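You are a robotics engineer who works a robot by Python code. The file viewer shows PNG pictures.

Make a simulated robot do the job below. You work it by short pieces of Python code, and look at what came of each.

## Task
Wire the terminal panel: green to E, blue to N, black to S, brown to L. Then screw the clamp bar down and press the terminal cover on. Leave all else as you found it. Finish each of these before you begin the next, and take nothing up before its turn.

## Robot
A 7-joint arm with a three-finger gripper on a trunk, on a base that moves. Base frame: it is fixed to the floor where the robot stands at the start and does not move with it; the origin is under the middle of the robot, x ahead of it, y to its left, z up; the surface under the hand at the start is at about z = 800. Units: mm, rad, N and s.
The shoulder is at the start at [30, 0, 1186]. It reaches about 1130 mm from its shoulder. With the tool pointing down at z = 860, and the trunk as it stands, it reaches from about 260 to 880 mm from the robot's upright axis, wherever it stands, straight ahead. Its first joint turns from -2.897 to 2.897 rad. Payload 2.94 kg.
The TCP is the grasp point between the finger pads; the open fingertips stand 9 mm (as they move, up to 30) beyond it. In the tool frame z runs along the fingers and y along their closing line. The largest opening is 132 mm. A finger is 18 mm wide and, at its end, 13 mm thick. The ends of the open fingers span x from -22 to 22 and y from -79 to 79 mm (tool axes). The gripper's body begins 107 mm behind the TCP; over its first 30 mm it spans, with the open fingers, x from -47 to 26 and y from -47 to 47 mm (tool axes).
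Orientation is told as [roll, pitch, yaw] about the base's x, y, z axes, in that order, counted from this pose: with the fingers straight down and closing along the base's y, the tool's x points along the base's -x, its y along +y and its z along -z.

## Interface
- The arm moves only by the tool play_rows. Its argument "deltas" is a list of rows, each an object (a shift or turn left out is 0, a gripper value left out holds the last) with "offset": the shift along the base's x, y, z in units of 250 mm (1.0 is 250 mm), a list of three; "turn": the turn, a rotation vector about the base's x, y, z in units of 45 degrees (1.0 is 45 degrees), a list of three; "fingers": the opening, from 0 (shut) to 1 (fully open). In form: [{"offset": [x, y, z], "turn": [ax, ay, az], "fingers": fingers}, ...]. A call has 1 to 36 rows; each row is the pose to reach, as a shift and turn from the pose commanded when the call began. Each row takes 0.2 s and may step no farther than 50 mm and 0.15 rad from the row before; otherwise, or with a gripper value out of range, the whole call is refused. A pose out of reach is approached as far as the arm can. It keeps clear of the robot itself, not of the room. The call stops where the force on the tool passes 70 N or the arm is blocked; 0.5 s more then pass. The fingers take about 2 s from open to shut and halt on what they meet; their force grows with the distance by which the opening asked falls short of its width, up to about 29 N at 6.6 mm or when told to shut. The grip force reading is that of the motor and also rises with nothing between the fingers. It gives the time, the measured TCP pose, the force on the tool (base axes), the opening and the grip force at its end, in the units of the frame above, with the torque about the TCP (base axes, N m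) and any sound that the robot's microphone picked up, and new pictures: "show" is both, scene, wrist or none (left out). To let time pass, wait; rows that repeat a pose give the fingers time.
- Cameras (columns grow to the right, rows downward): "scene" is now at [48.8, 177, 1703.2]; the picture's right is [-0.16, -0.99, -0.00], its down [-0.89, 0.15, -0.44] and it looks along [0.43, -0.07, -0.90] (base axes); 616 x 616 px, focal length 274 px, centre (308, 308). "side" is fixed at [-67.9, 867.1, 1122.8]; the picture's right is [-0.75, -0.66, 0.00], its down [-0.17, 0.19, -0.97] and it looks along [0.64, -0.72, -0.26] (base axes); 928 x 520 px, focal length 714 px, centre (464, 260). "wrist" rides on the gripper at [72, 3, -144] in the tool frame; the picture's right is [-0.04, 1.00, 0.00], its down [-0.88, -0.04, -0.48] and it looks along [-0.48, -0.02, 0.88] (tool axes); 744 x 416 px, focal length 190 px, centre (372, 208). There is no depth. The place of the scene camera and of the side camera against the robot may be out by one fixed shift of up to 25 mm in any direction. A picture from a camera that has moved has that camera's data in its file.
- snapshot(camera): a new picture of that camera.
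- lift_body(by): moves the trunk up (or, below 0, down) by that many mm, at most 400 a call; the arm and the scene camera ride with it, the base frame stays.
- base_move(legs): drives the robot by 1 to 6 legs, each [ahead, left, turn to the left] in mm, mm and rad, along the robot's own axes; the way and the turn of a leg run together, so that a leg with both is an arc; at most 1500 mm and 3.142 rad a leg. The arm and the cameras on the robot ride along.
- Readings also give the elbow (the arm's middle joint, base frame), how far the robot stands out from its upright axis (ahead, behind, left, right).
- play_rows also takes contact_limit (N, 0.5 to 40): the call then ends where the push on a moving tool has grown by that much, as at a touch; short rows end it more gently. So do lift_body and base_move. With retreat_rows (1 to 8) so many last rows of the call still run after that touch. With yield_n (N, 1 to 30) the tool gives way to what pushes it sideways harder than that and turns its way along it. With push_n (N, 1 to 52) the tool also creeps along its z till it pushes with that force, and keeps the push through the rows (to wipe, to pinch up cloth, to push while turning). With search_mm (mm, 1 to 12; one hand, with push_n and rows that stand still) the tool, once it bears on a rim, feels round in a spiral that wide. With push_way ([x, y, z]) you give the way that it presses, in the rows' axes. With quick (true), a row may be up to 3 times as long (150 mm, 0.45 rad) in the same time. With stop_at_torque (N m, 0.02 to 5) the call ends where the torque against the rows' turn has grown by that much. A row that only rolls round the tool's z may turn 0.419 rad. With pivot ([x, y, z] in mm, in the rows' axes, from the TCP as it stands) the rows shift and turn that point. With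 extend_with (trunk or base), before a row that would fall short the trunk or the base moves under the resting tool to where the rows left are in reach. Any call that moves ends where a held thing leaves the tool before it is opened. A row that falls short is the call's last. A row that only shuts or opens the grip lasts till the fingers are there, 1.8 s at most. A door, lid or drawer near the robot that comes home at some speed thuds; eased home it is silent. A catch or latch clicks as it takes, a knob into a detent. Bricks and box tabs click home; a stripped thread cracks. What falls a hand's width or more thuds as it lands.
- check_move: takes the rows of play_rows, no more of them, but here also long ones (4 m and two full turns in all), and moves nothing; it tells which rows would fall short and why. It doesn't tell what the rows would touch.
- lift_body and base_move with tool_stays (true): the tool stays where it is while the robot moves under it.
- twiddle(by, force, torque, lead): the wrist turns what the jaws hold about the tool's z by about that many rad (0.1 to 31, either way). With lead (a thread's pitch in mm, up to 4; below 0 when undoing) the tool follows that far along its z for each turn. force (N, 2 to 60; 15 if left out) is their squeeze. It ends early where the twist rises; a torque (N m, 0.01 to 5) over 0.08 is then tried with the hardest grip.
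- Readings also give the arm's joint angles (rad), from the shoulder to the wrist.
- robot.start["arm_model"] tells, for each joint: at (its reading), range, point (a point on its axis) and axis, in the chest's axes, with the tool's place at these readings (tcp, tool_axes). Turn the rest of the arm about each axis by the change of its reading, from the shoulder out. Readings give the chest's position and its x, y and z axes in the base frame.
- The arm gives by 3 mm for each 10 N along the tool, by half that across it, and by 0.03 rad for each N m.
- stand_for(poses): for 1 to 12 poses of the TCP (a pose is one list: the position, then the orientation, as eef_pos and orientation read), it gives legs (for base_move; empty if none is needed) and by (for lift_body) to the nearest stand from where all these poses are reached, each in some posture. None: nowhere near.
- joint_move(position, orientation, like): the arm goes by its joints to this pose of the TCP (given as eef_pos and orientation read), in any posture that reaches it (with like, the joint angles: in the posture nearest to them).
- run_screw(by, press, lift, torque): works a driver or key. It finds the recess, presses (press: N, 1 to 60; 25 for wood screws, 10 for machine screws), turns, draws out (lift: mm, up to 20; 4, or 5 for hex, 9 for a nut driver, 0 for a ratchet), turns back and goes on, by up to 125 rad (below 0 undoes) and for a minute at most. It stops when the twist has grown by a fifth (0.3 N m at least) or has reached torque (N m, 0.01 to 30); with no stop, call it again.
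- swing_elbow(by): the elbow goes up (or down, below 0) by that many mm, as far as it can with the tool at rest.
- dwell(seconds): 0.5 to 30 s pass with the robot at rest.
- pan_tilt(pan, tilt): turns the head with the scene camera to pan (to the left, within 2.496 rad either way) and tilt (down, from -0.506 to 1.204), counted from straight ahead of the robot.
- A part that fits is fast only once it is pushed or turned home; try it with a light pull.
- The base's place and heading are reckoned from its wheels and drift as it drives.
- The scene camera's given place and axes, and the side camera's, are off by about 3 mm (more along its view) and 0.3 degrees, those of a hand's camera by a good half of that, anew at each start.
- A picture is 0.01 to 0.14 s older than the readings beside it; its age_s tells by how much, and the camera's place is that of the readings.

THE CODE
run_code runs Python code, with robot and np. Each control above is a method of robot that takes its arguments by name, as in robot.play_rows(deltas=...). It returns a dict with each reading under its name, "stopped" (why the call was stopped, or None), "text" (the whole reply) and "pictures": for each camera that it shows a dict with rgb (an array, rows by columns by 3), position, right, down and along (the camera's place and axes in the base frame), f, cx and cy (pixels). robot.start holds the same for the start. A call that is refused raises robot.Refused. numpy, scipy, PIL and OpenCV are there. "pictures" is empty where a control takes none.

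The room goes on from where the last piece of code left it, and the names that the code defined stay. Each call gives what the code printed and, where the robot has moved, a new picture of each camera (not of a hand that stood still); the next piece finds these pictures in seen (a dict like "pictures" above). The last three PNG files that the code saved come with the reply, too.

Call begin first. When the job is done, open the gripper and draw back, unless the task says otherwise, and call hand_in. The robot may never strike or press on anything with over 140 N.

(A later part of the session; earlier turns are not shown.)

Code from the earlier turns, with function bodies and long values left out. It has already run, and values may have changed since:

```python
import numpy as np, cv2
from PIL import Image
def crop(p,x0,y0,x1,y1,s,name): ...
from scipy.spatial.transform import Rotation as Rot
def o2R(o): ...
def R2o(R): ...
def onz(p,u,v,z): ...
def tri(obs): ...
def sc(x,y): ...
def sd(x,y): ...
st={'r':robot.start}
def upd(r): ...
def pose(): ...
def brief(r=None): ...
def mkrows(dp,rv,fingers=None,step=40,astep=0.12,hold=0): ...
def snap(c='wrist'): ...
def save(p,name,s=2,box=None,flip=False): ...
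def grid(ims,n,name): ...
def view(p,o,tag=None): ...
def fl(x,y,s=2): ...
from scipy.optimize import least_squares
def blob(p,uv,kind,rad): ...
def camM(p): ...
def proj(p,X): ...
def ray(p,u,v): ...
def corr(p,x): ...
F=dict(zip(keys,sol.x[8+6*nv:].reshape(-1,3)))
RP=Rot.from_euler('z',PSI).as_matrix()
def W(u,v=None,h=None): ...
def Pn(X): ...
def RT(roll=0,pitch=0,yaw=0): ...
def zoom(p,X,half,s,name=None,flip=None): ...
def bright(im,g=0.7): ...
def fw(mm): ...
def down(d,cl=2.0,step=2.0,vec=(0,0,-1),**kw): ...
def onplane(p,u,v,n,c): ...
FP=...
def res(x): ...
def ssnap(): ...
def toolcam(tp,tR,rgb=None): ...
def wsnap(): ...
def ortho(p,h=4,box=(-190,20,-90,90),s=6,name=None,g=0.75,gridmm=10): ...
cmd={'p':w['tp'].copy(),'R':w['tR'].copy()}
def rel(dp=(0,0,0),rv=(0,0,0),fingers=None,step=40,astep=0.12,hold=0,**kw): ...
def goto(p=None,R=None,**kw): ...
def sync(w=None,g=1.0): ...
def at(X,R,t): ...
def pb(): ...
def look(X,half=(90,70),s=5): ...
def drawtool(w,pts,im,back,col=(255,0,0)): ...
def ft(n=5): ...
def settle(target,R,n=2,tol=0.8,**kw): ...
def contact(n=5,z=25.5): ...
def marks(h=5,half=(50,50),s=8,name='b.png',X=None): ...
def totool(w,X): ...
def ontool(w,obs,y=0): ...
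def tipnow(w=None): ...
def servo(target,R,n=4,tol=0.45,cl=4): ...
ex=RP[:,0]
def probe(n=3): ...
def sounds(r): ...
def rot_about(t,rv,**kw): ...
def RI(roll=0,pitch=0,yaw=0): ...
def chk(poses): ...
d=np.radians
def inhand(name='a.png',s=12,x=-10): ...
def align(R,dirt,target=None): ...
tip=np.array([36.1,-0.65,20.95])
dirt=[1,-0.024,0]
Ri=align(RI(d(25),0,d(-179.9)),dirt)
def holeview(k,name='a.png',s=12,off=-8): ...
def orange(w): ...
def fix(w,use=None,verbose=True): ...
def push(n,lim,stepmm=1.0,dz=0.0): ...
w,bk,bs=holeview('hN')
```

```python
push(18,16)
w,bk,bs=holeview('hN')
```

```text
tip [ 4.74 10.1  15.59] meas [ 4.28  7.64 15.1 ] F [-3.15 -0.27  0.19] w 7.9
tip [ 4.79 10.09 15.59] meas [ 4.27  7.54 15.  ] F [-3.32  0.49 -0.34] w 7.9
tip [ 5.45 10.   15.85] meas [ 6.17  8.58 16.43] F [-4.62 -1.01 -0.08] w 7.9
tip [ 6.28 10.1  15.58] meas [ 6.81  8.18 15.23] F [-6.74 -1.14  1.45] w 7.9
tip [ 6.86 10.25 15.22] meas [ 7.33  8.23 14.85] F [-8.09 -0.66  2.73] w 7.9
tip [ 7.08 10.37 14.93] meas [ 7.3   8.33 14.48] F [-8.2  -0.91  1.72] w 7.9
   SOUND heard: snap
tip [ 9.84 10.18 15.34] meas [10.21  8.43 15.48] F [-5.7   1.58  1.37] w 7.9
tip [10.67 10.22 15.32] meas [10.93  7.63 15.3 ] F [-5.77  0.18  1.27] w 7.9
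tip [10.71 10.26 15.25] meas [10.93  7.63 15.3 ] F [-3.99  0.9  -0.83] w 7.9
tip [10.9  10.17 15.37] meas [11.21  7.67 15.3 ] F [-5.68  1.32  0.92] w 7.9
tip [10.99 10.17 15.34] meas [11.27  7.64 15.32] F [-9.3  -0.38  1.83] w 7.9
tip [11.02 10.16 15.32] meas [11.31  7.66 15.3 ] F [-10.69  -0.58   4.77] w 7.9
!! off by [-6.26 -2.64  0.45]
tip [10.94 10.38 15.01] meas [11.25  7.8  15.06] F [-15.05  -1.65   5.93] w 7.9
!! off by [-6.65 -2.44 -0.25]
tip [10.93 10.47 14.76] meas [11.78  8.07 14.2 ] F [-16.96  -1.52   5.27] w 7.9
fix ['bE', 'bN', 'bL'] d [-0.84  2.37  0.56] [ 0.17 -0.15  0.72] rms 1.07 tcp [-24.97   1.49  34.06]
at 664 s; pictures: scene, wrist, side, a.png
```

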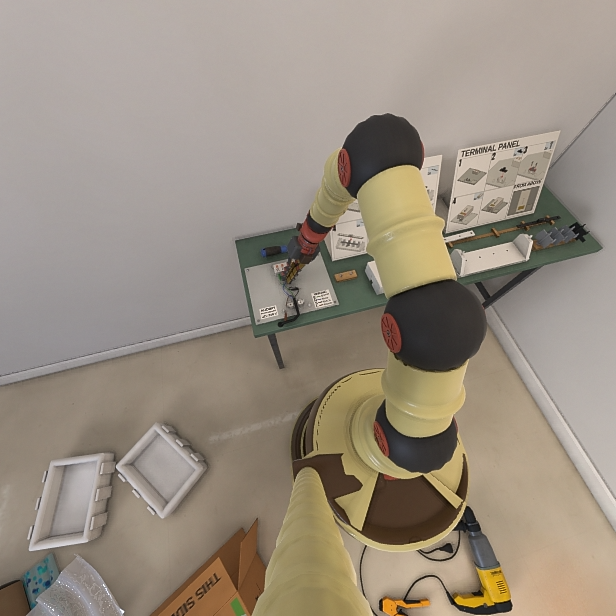

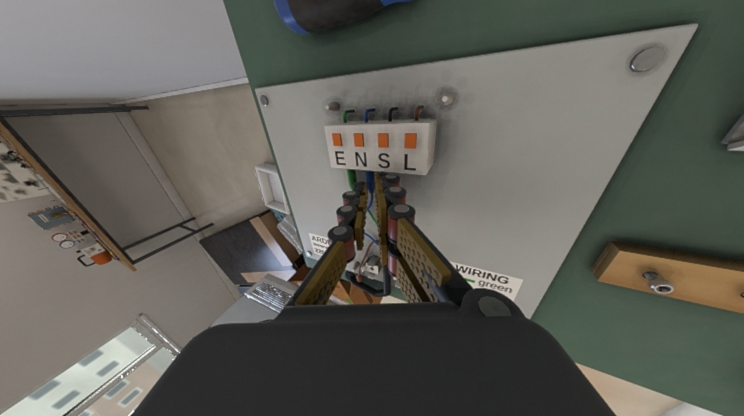

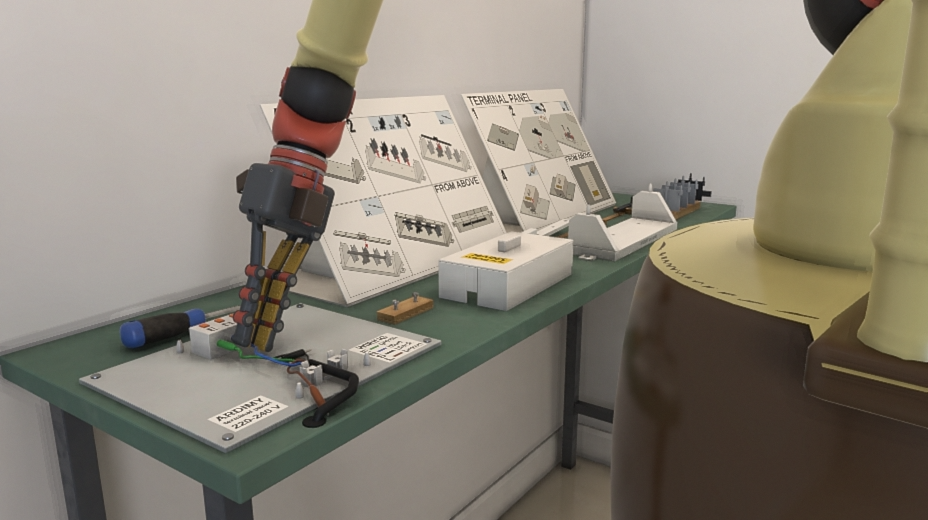

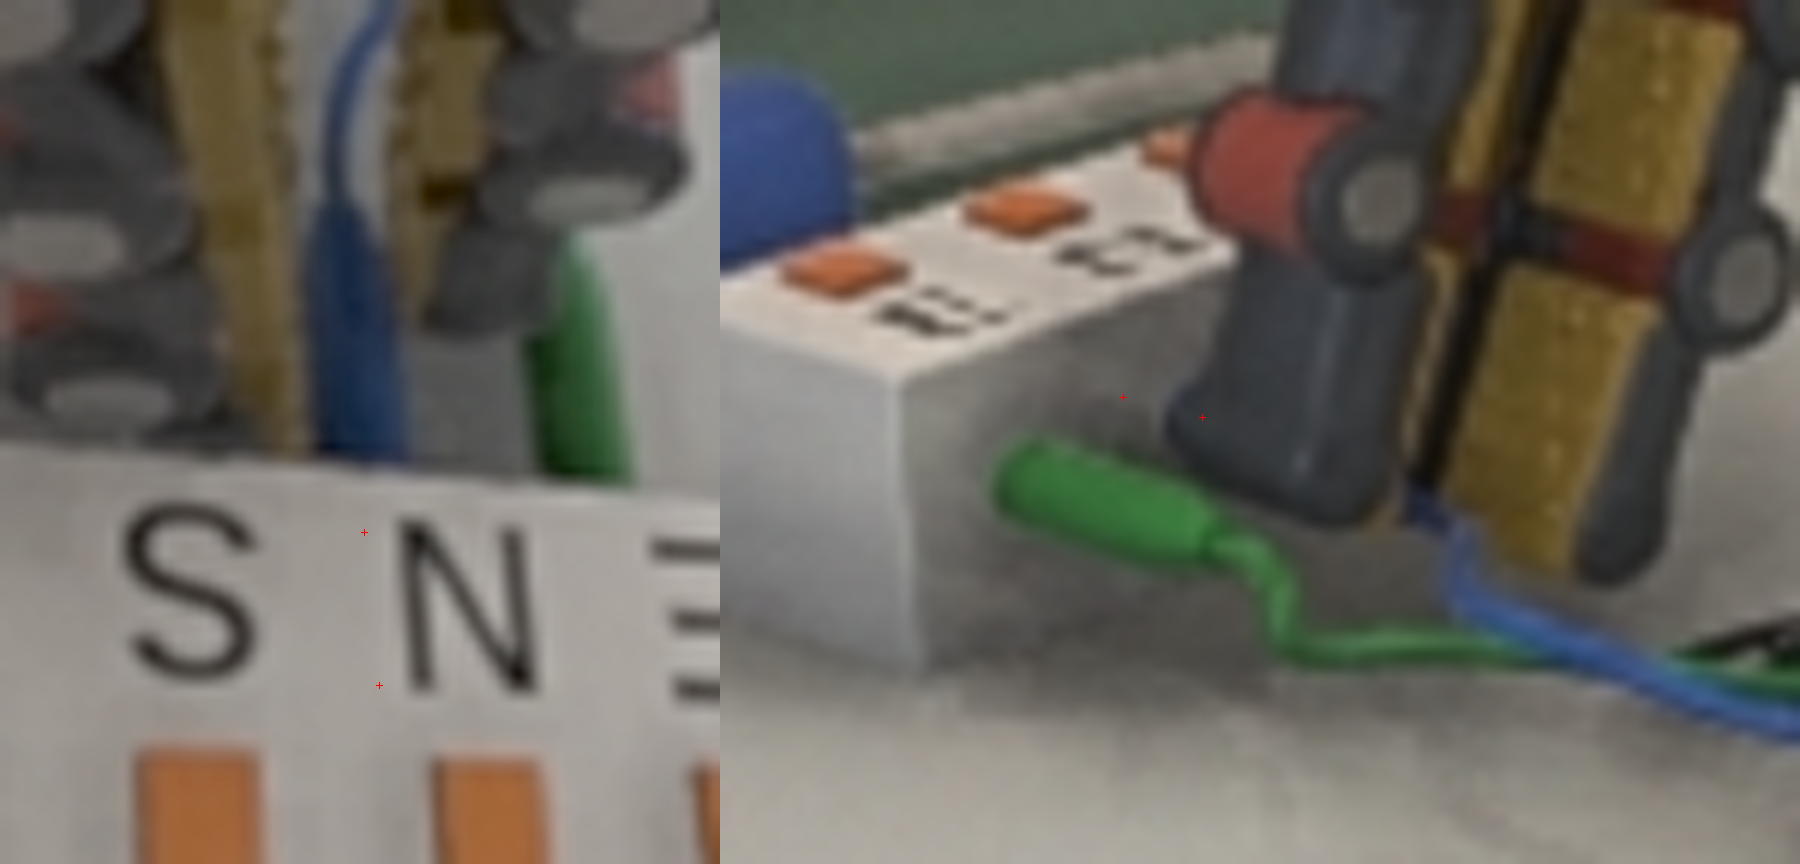

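```python
def release():
    rel(-ex*7,step=2,hold=2)
    for i in range(6):
        r=rel(-ex*1.0,hold=2);sounds(r);Fm=np.array(r['mean force'])@RP
        w=fix(wsnap(),verbose=False);print('pull',tipnow(w),Fm)
        if Fm[0]>4.5: break
    r=rel(ex*2.5,hold=2);print(np.array(r['mean force'])@RP)
    r=rel(fingers=fw(13),hold=3);sounds(r);pb()
    r=rel(-cmd['R'][:,2]*12-ex*1,step=3,contact_limit=5);pb()
    r=rel(-cmd['R'][:,2]*35-ex*6,step=8);sounds(r)
release()
goto(W(-40,0,80),RT(0,0,d(-90)))
goto(W(-25,-10,70),RT(),fingers=1,hold=3)
w=fix(wsnap());s=ssnap();im=ortho(w,7,(-120,0,-60,50),7);im2,bs=zoom(s,W(-60,0,8),(60,42),10);Image.fromarray(np.hstack([im,im2])).save('b.png');wtop=w
```

```text
pull [10.9  10.44 14.94] [ 5.18 -0.33 -1.67]
[ 0.01 -0.4  -0.3 ]
t 672.0 P [-24.98  -0.28  33.8 ] cmd [-22.77   0.87  33.75] rpy [-24.93  -0.06 178.67] F [-0.25 -0.18  0.12] T [-0.03, -0.01, 0.0] w 12.8 0.1 | None
t 673.4 P [-24.2   -5.39  44.7 ] cmd [-23.77  -4.2   44.63] rpy [-24.93  -0.06 178.79] F [0.17 0.69 0.2 ] T [-0.05, 0.04, -0.01] w 12.8 0.2 | None
fix ['hS', 'hL', 'bE', 'bN', 'bS', 'bL'] d [-0.54  0.13 -0.64] [-0.18  0.3   0.37] rms 0.46 tcp [-25.33 -10.02  71.26]
at 682 s; pictures: scene, wrist, side, b.png
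```

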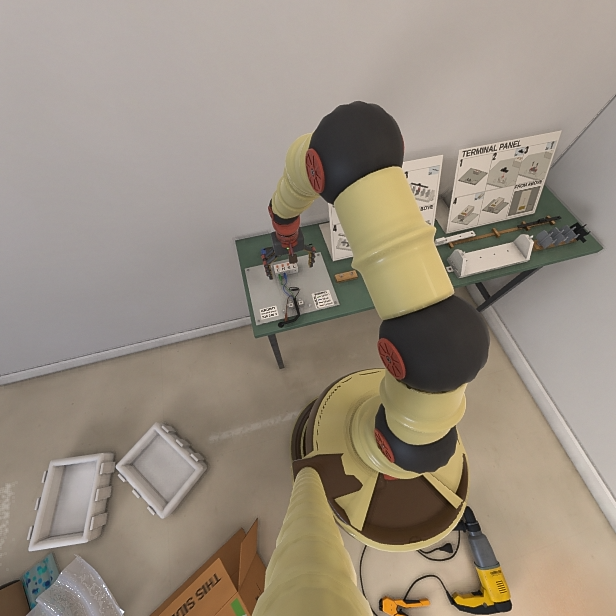

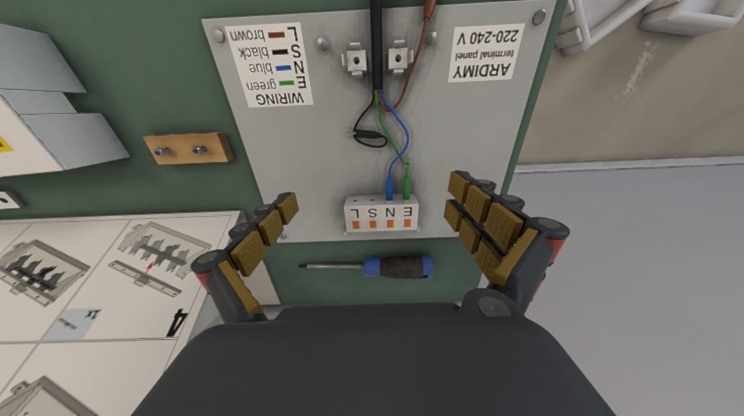

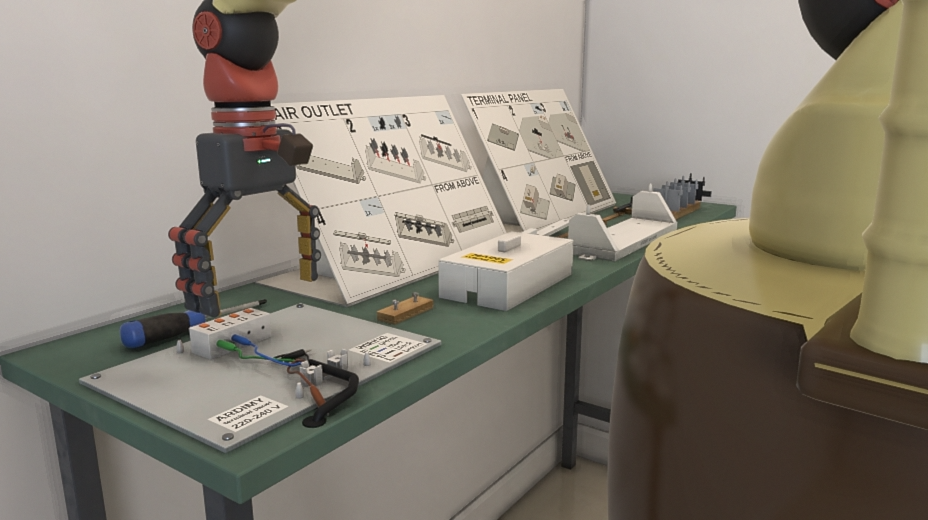

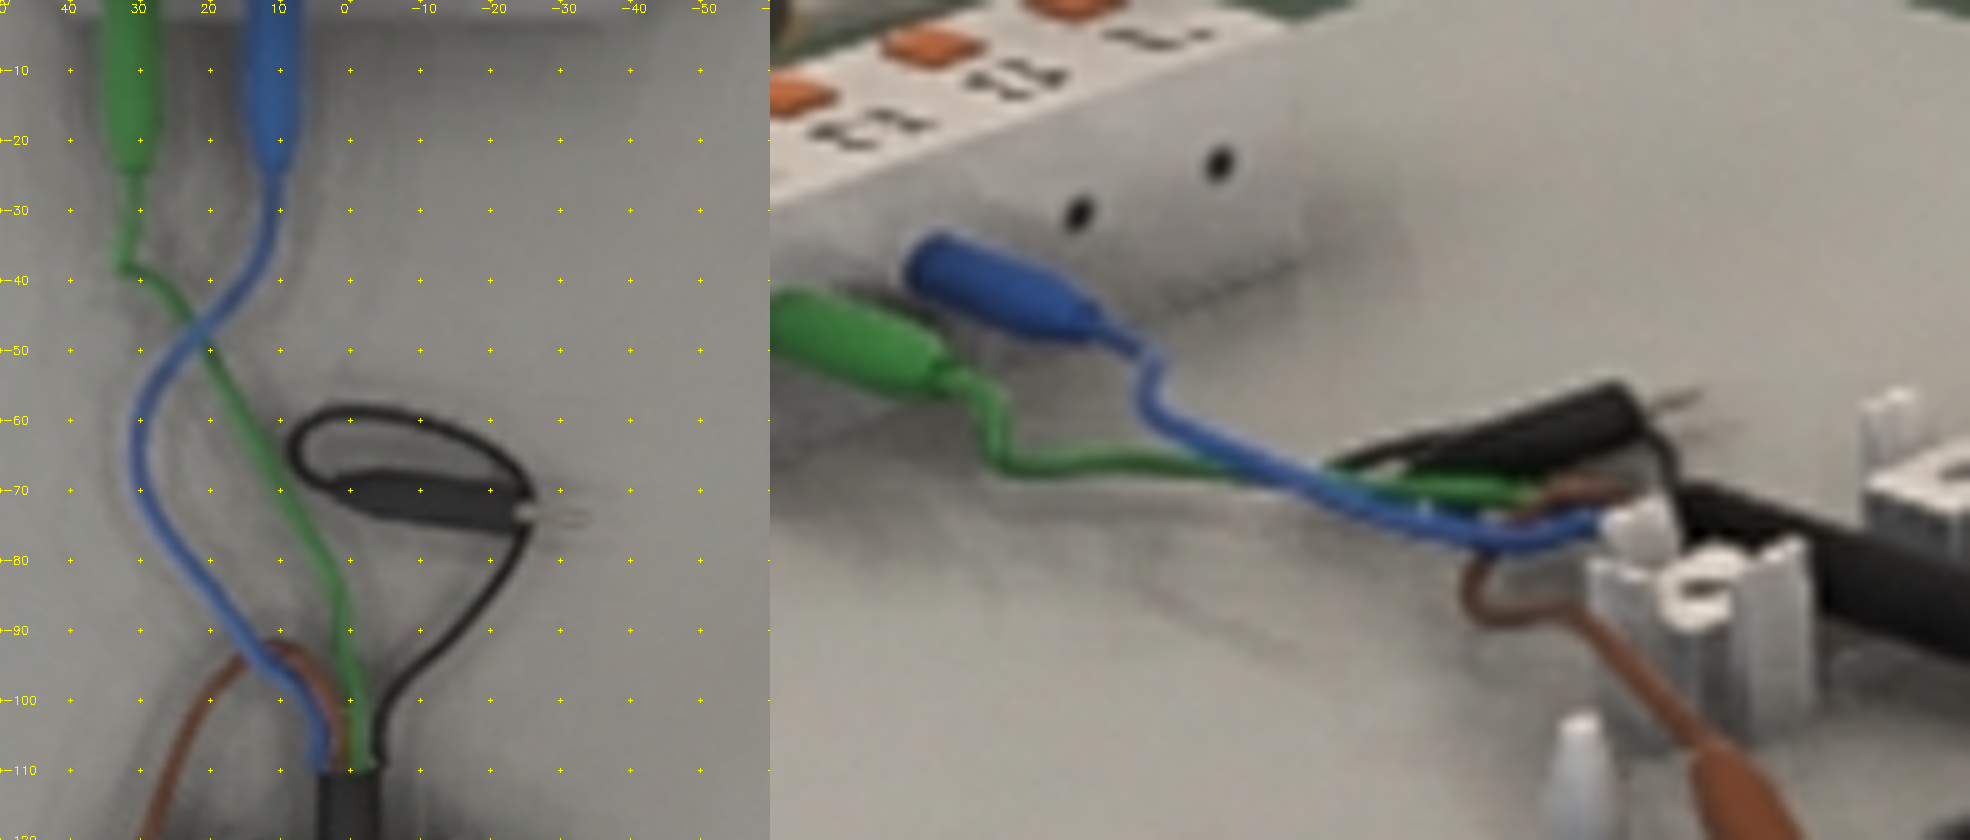

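```python
def oobs(w,u,v,h): return (w,*proj(w,W(u,v,h)))
for n,a,b in [('front',(-73.2,-23.7),(1632-770,410)),('tip',(-74.2,-34.5),(1700-770,395)),('rear',(-69.7,2),(1400-770,462))]:
    X,e=tri([oobs(wtop,*a,7),bs(*b)]);print(n,Pn(X),e)
ka=d(-97);kd=np.array([np.cos(ka),np.sin(ka),0]);kfront=np.array([-73.5,-23.3,0]);Rk=RT(0,0,ka+np.pi)
kc=kfront-23.5*kd
goto(W(-60,0,75),Rk,fingers=fw(13),hold=3)
settle(at(kc+[0,0,20],Rk,[0,0,25.3]),Rk,step=4,contact_limit=3);pb()
bk,bs=marks(8)
```

```text
front [-73.22 -24.29   4.26] [[-0.4, -0.3], [-0.5, -0.0]]
tip [-73.55 -34.85   2.63] [[0.2, 0.2], [0.3, -0.1]]
rear [-69.08   2.63   6.42] [[0.6, 0.5], [0.8, -0.0]]
t 692.6 P [-71.97  -1.66  46.5 ] cmd [-69.5   -0.72  45.46] rpy [ 0.    0.8  83.26] F [-0.38 -0.11  0.06] T [-0.01, -0.03, 0.0] w 13.1 0.1 | None
fix ['hS', 'hL', 'bE', 'bN', 'bS', 'bL', 'pL', 'pR'] d [ 1.49  1.58 -0.74] [ 0.49 -0.28  0.03] rms 0.91 tcp [-70.48  -0.07  45.76]
at 693 s; pictures: scene, wrist, side, b.png
```

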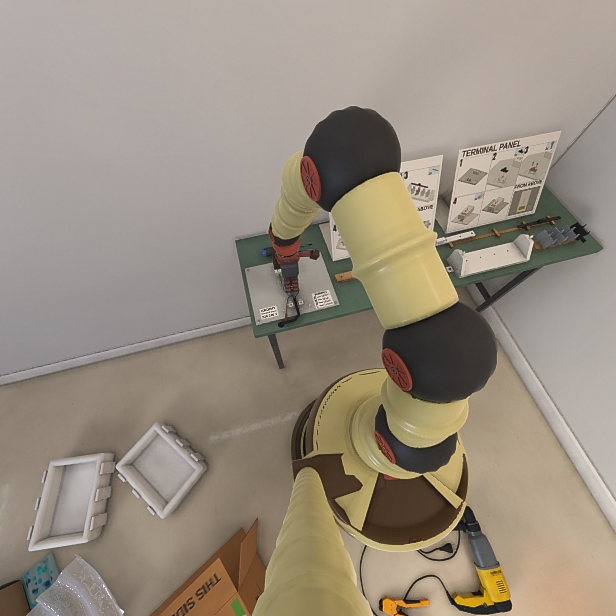

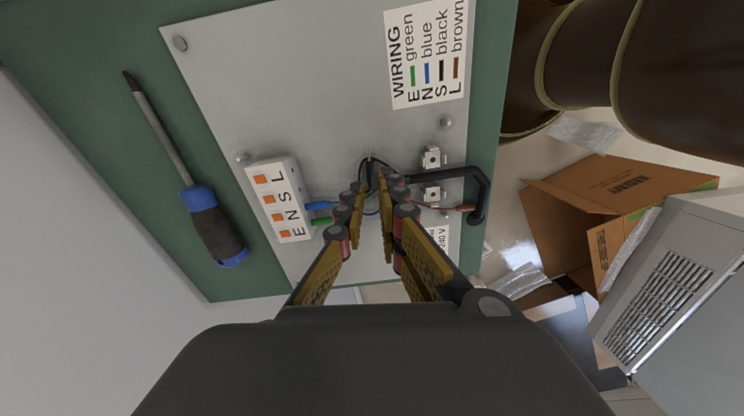

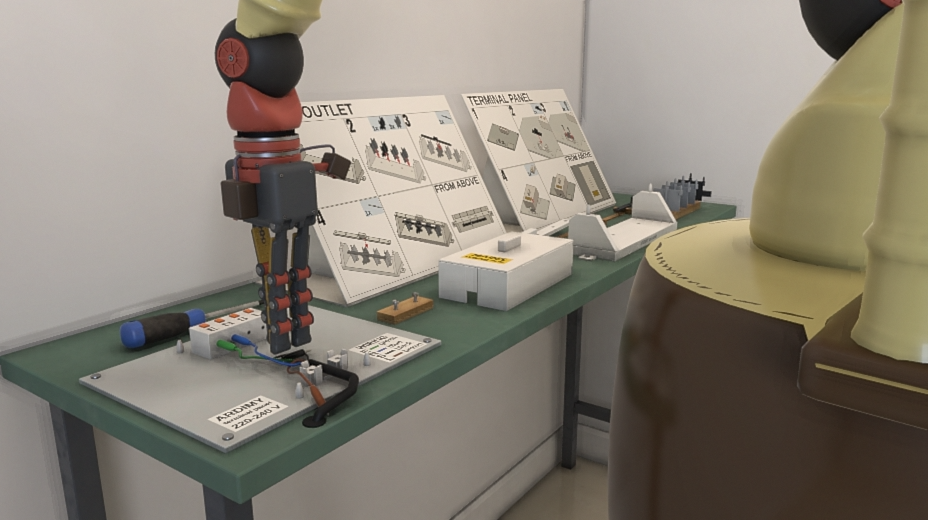

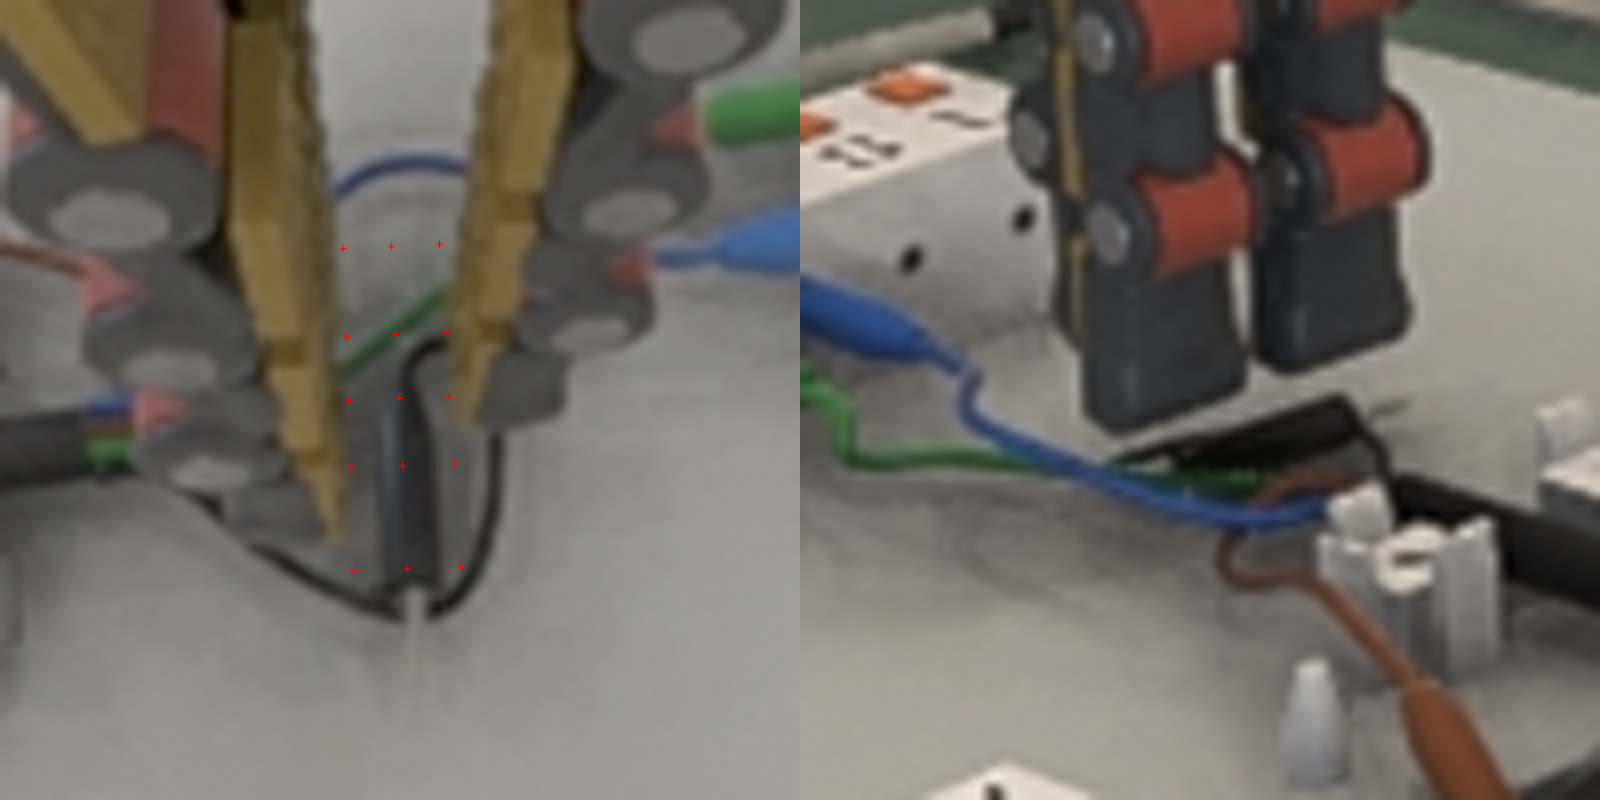

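```python
rel(RP@(kd*1.0)+[0,0,-19.5],step=2,contact_limit=4,hold=2);pb()
bk,bs=marks(5,name='a.png')
```

```text
t 699.3 P [-72.34  -1.32  28.3 ] cmd [-72.34  -1.32  28.3 ] rpy [ 0.11  0.74 83.26] F [-1.02 -0.1   2.  ] T [0.03, 0.07, -0.02] w 13.1 0.1 | stopped in row 11: the force on the tool changed by as much as was ask
fix ['hS', 'hL', 'bE', 'bN', 'bS', 'bL', 'pL', 'pR'] d [ 1.94 -0.67 -0.02] [ 0.51 -0.36 -0.31] rms 0.73 tcp [-70.39  -1.99  28.28]
at 700 s; pictures: scene, wrist, side, a.png
```

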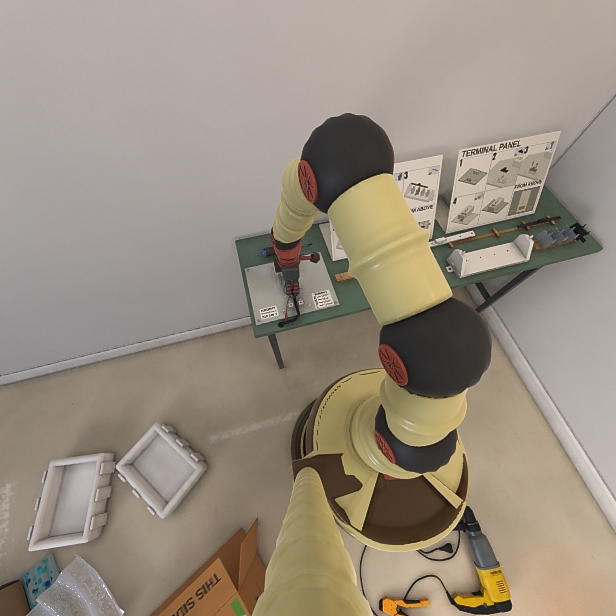

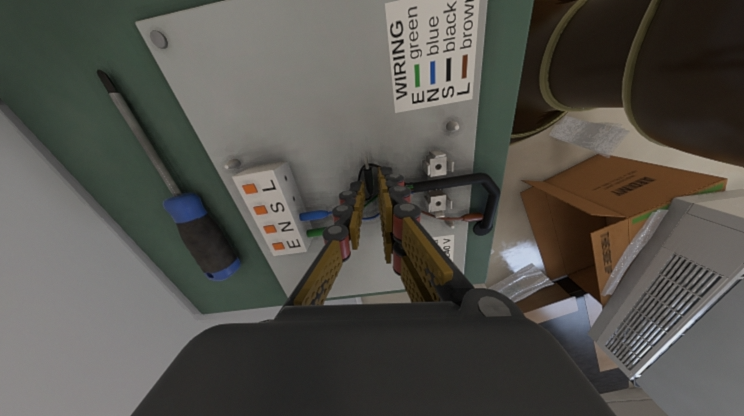

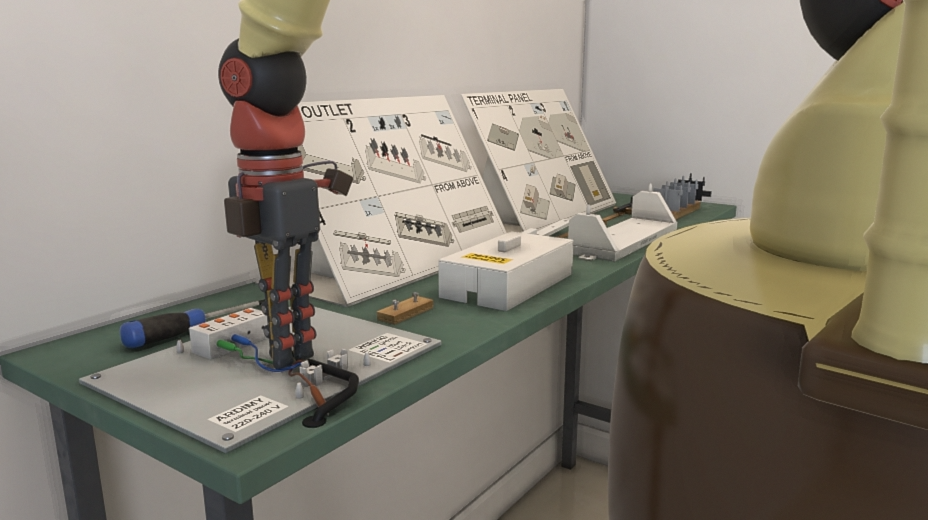

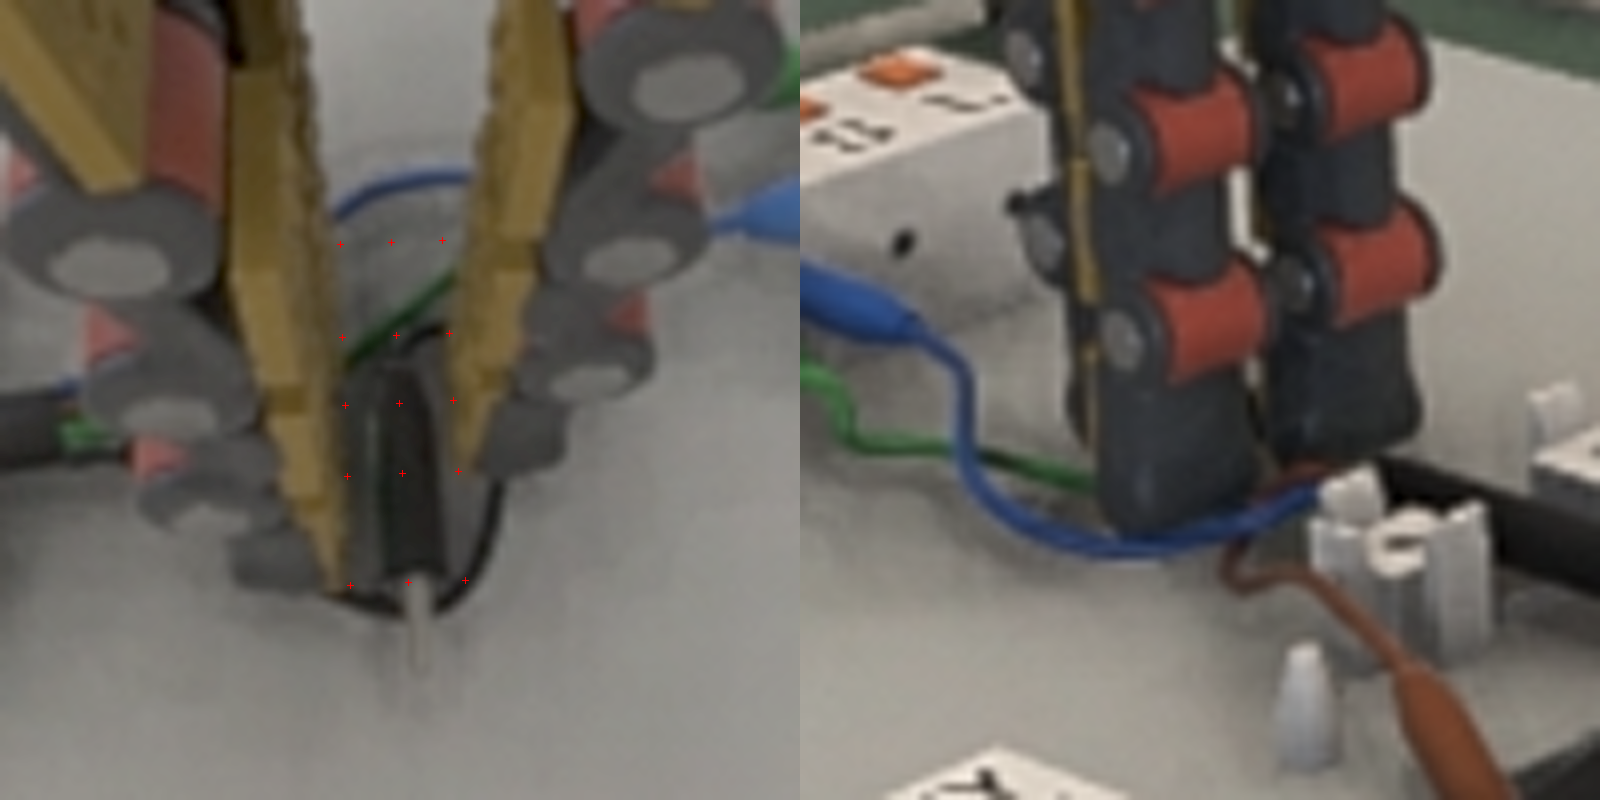

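```python
rel((0,0,7),step=2)
rel(RP@(-kd*2.2)+ex*1.5,hold=1)
rel((0,0,-9),step=1.5,contact_limit=4,hold=2);pb()
rel((0,0,-1.5),hold=2);contact(1)
bk,bs=marks(5,name='a.png')
```

```text
t 706.8 P [-69.37   0.18  28.1 ] cmd [-69.37   0.18  28.1 ] rpy [ 0.06  0.69 83.31] F [-0.46 -0.56  1.  ] T [0.01, 0.01, 0.01] w 13.1 0.0 | stopped in row 7: the force on the tool changed by as much as was aske
P [-69.08   0.05  27.6 ] Ftool [ 0.37  1.47 -4.31] Ttool [-100.07  -48.46  -51.35] contact x,y -13.4 14.5
fix ['hS', 'hL', 'bE', 'bN', 'bS', 'bL', 'pL', 'pR'] d [0.2  0.85 0.5 ] [ 0.36 -0.09 -0.28] rms 0.45 tcp [-68.88   0.9   28.1 ]
at 708 s; pictures: scene, wrist, side, a.png
```

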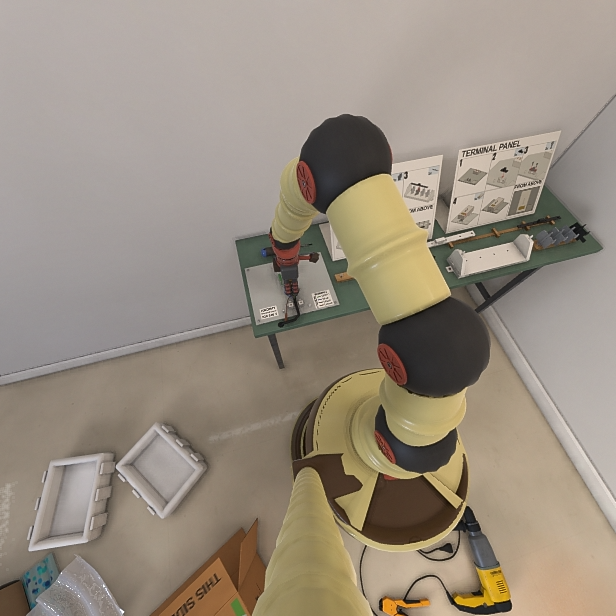

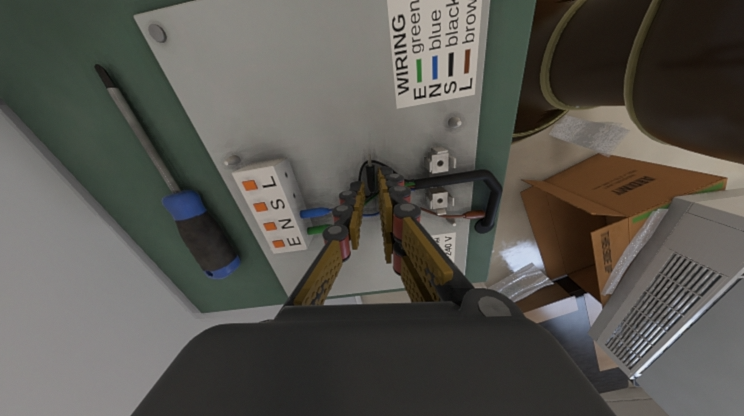

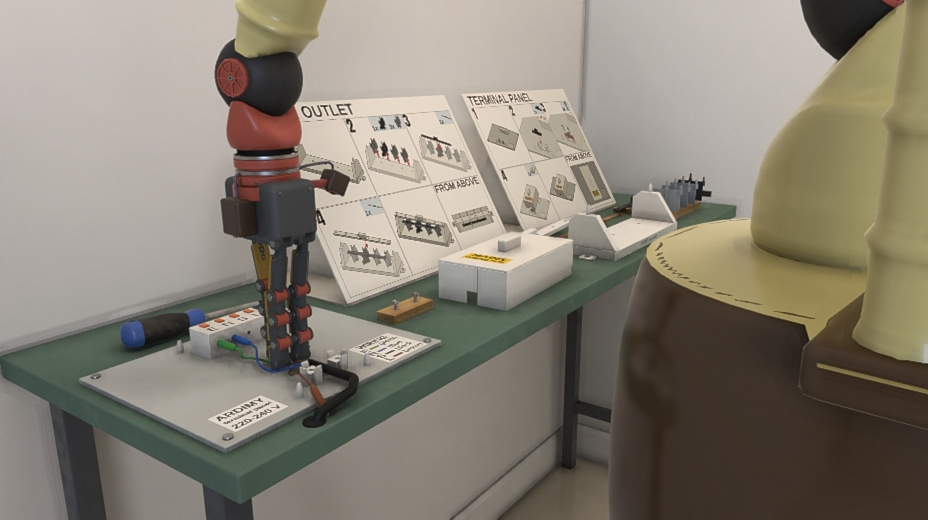

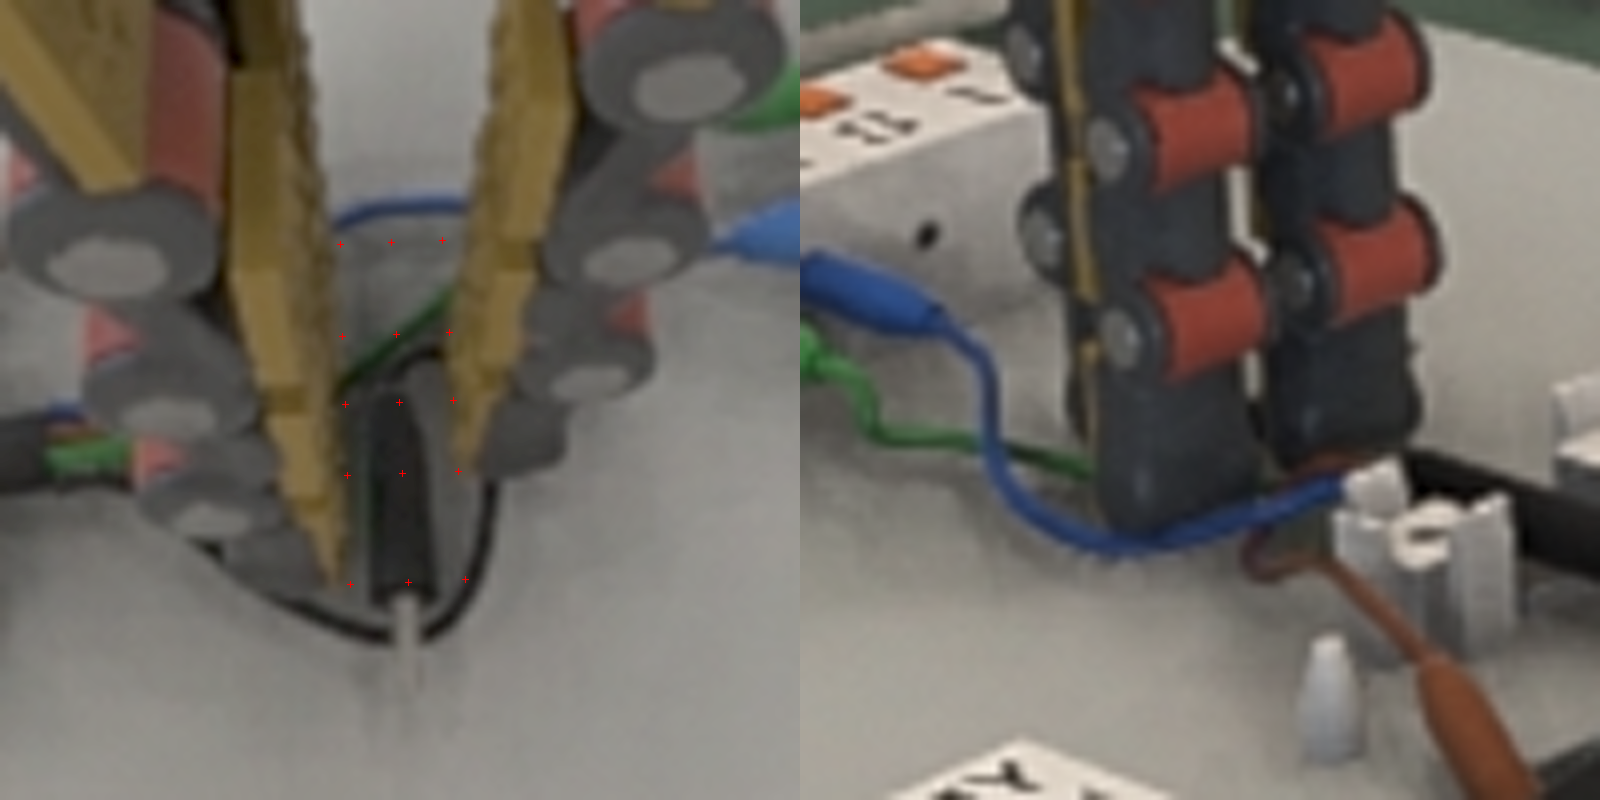

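```python
rel((0,0,-1.5),hold=2);contact(1)
rel(fingers=0,hold=4);pb()
rel((0,0,26),step=4,hold=2);pb()
L=[look([-70,-10,25],(50,45),5)[0]]
for (u,v,h),y in [((-66,-12,62),20),((-60,-22,66),-50),((-60,-25,66),-100),((-62,-22,66),-138)]:
    goto(W(u,v,h),RT(0,0,d(y)),step=4,astep=0.08,hold=2,contact_limit=6);pb()
    if y!=-100: L.append(look([u,v,h-25],(50,45),5)[0])
    if st['r']['stopped']: break
grid(L,2,'a.png')
w,bk,bs=inhand('b.png',x=18)
```

```text
P [-69.76   0.22  27.9 ] Ftool [ 1.06  1.67 -6.8 ] Ttool [-99.78 -18.58 -41.22] contact x,y -6.7 8.4
t 719.1 P [-71.4   0.9  27. ] cmd [-69.37   0.18  25.1 ] rpy [ 0.69  0.69 83.37] F [-4.14 -1.    6.7 ] T [-0.01, 0.15, 0.07] w 8.7 14.2 | None
t 721.0 P [-69.92   0.64  51.2 ] cmd [-69.37   0.18  51.1 ] rpy [ 0.17  0.74 83.37] F [-0.38  0.11  0.33] T [0.01, 0.0, 0.02] w 8.7 13.9 | None
t 724.4 P [-67.09 -11.81  62.4 ] cmd [-66. -12.  62.] rpy [-0.11  0.17 20.05] F [0.29 0.11 0.39] T [0.0, -0.02, 0.01] w 8.7 13.6 | None
t 728.2 P [-59.15 -23.49  66.  ] cmd [-60. -22.  66.] rpy [ -0.17   0.06 -50.14] F [-0.22 -0.61  0.21] T [-0.04, -0.01, 0.03] w 8.7 13.7 | None
t 731.0 P [-60.58 -24.75  65.7 ] cmd [-60. -25.  66.] rpy [   0.11   -0.29 -100.1 ] F [-0.24 -0.01 -0.21] T [-0.04, -0.03, 0.0] w 8.7 13.6 | None
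t 733.4 P [-62.69 -22.72  65.8 ] cmd [-62. -22.  66.] rpy [   0.06   -0.06 -138.09] F [-0.11 -0.11  0.08] T [0.02, 0.02, -0.04] w 8.7 13.5 | None
fix ['bE', 'bN', 'bS', 'bL'] d [-0.25  2.26  0.01] [0.12 0.09 1.54] rms 0.92 tcp [-62.93 -20.47  65.81]
at 733 s; pictures: scene, wrist, side, a.png, b.png
```

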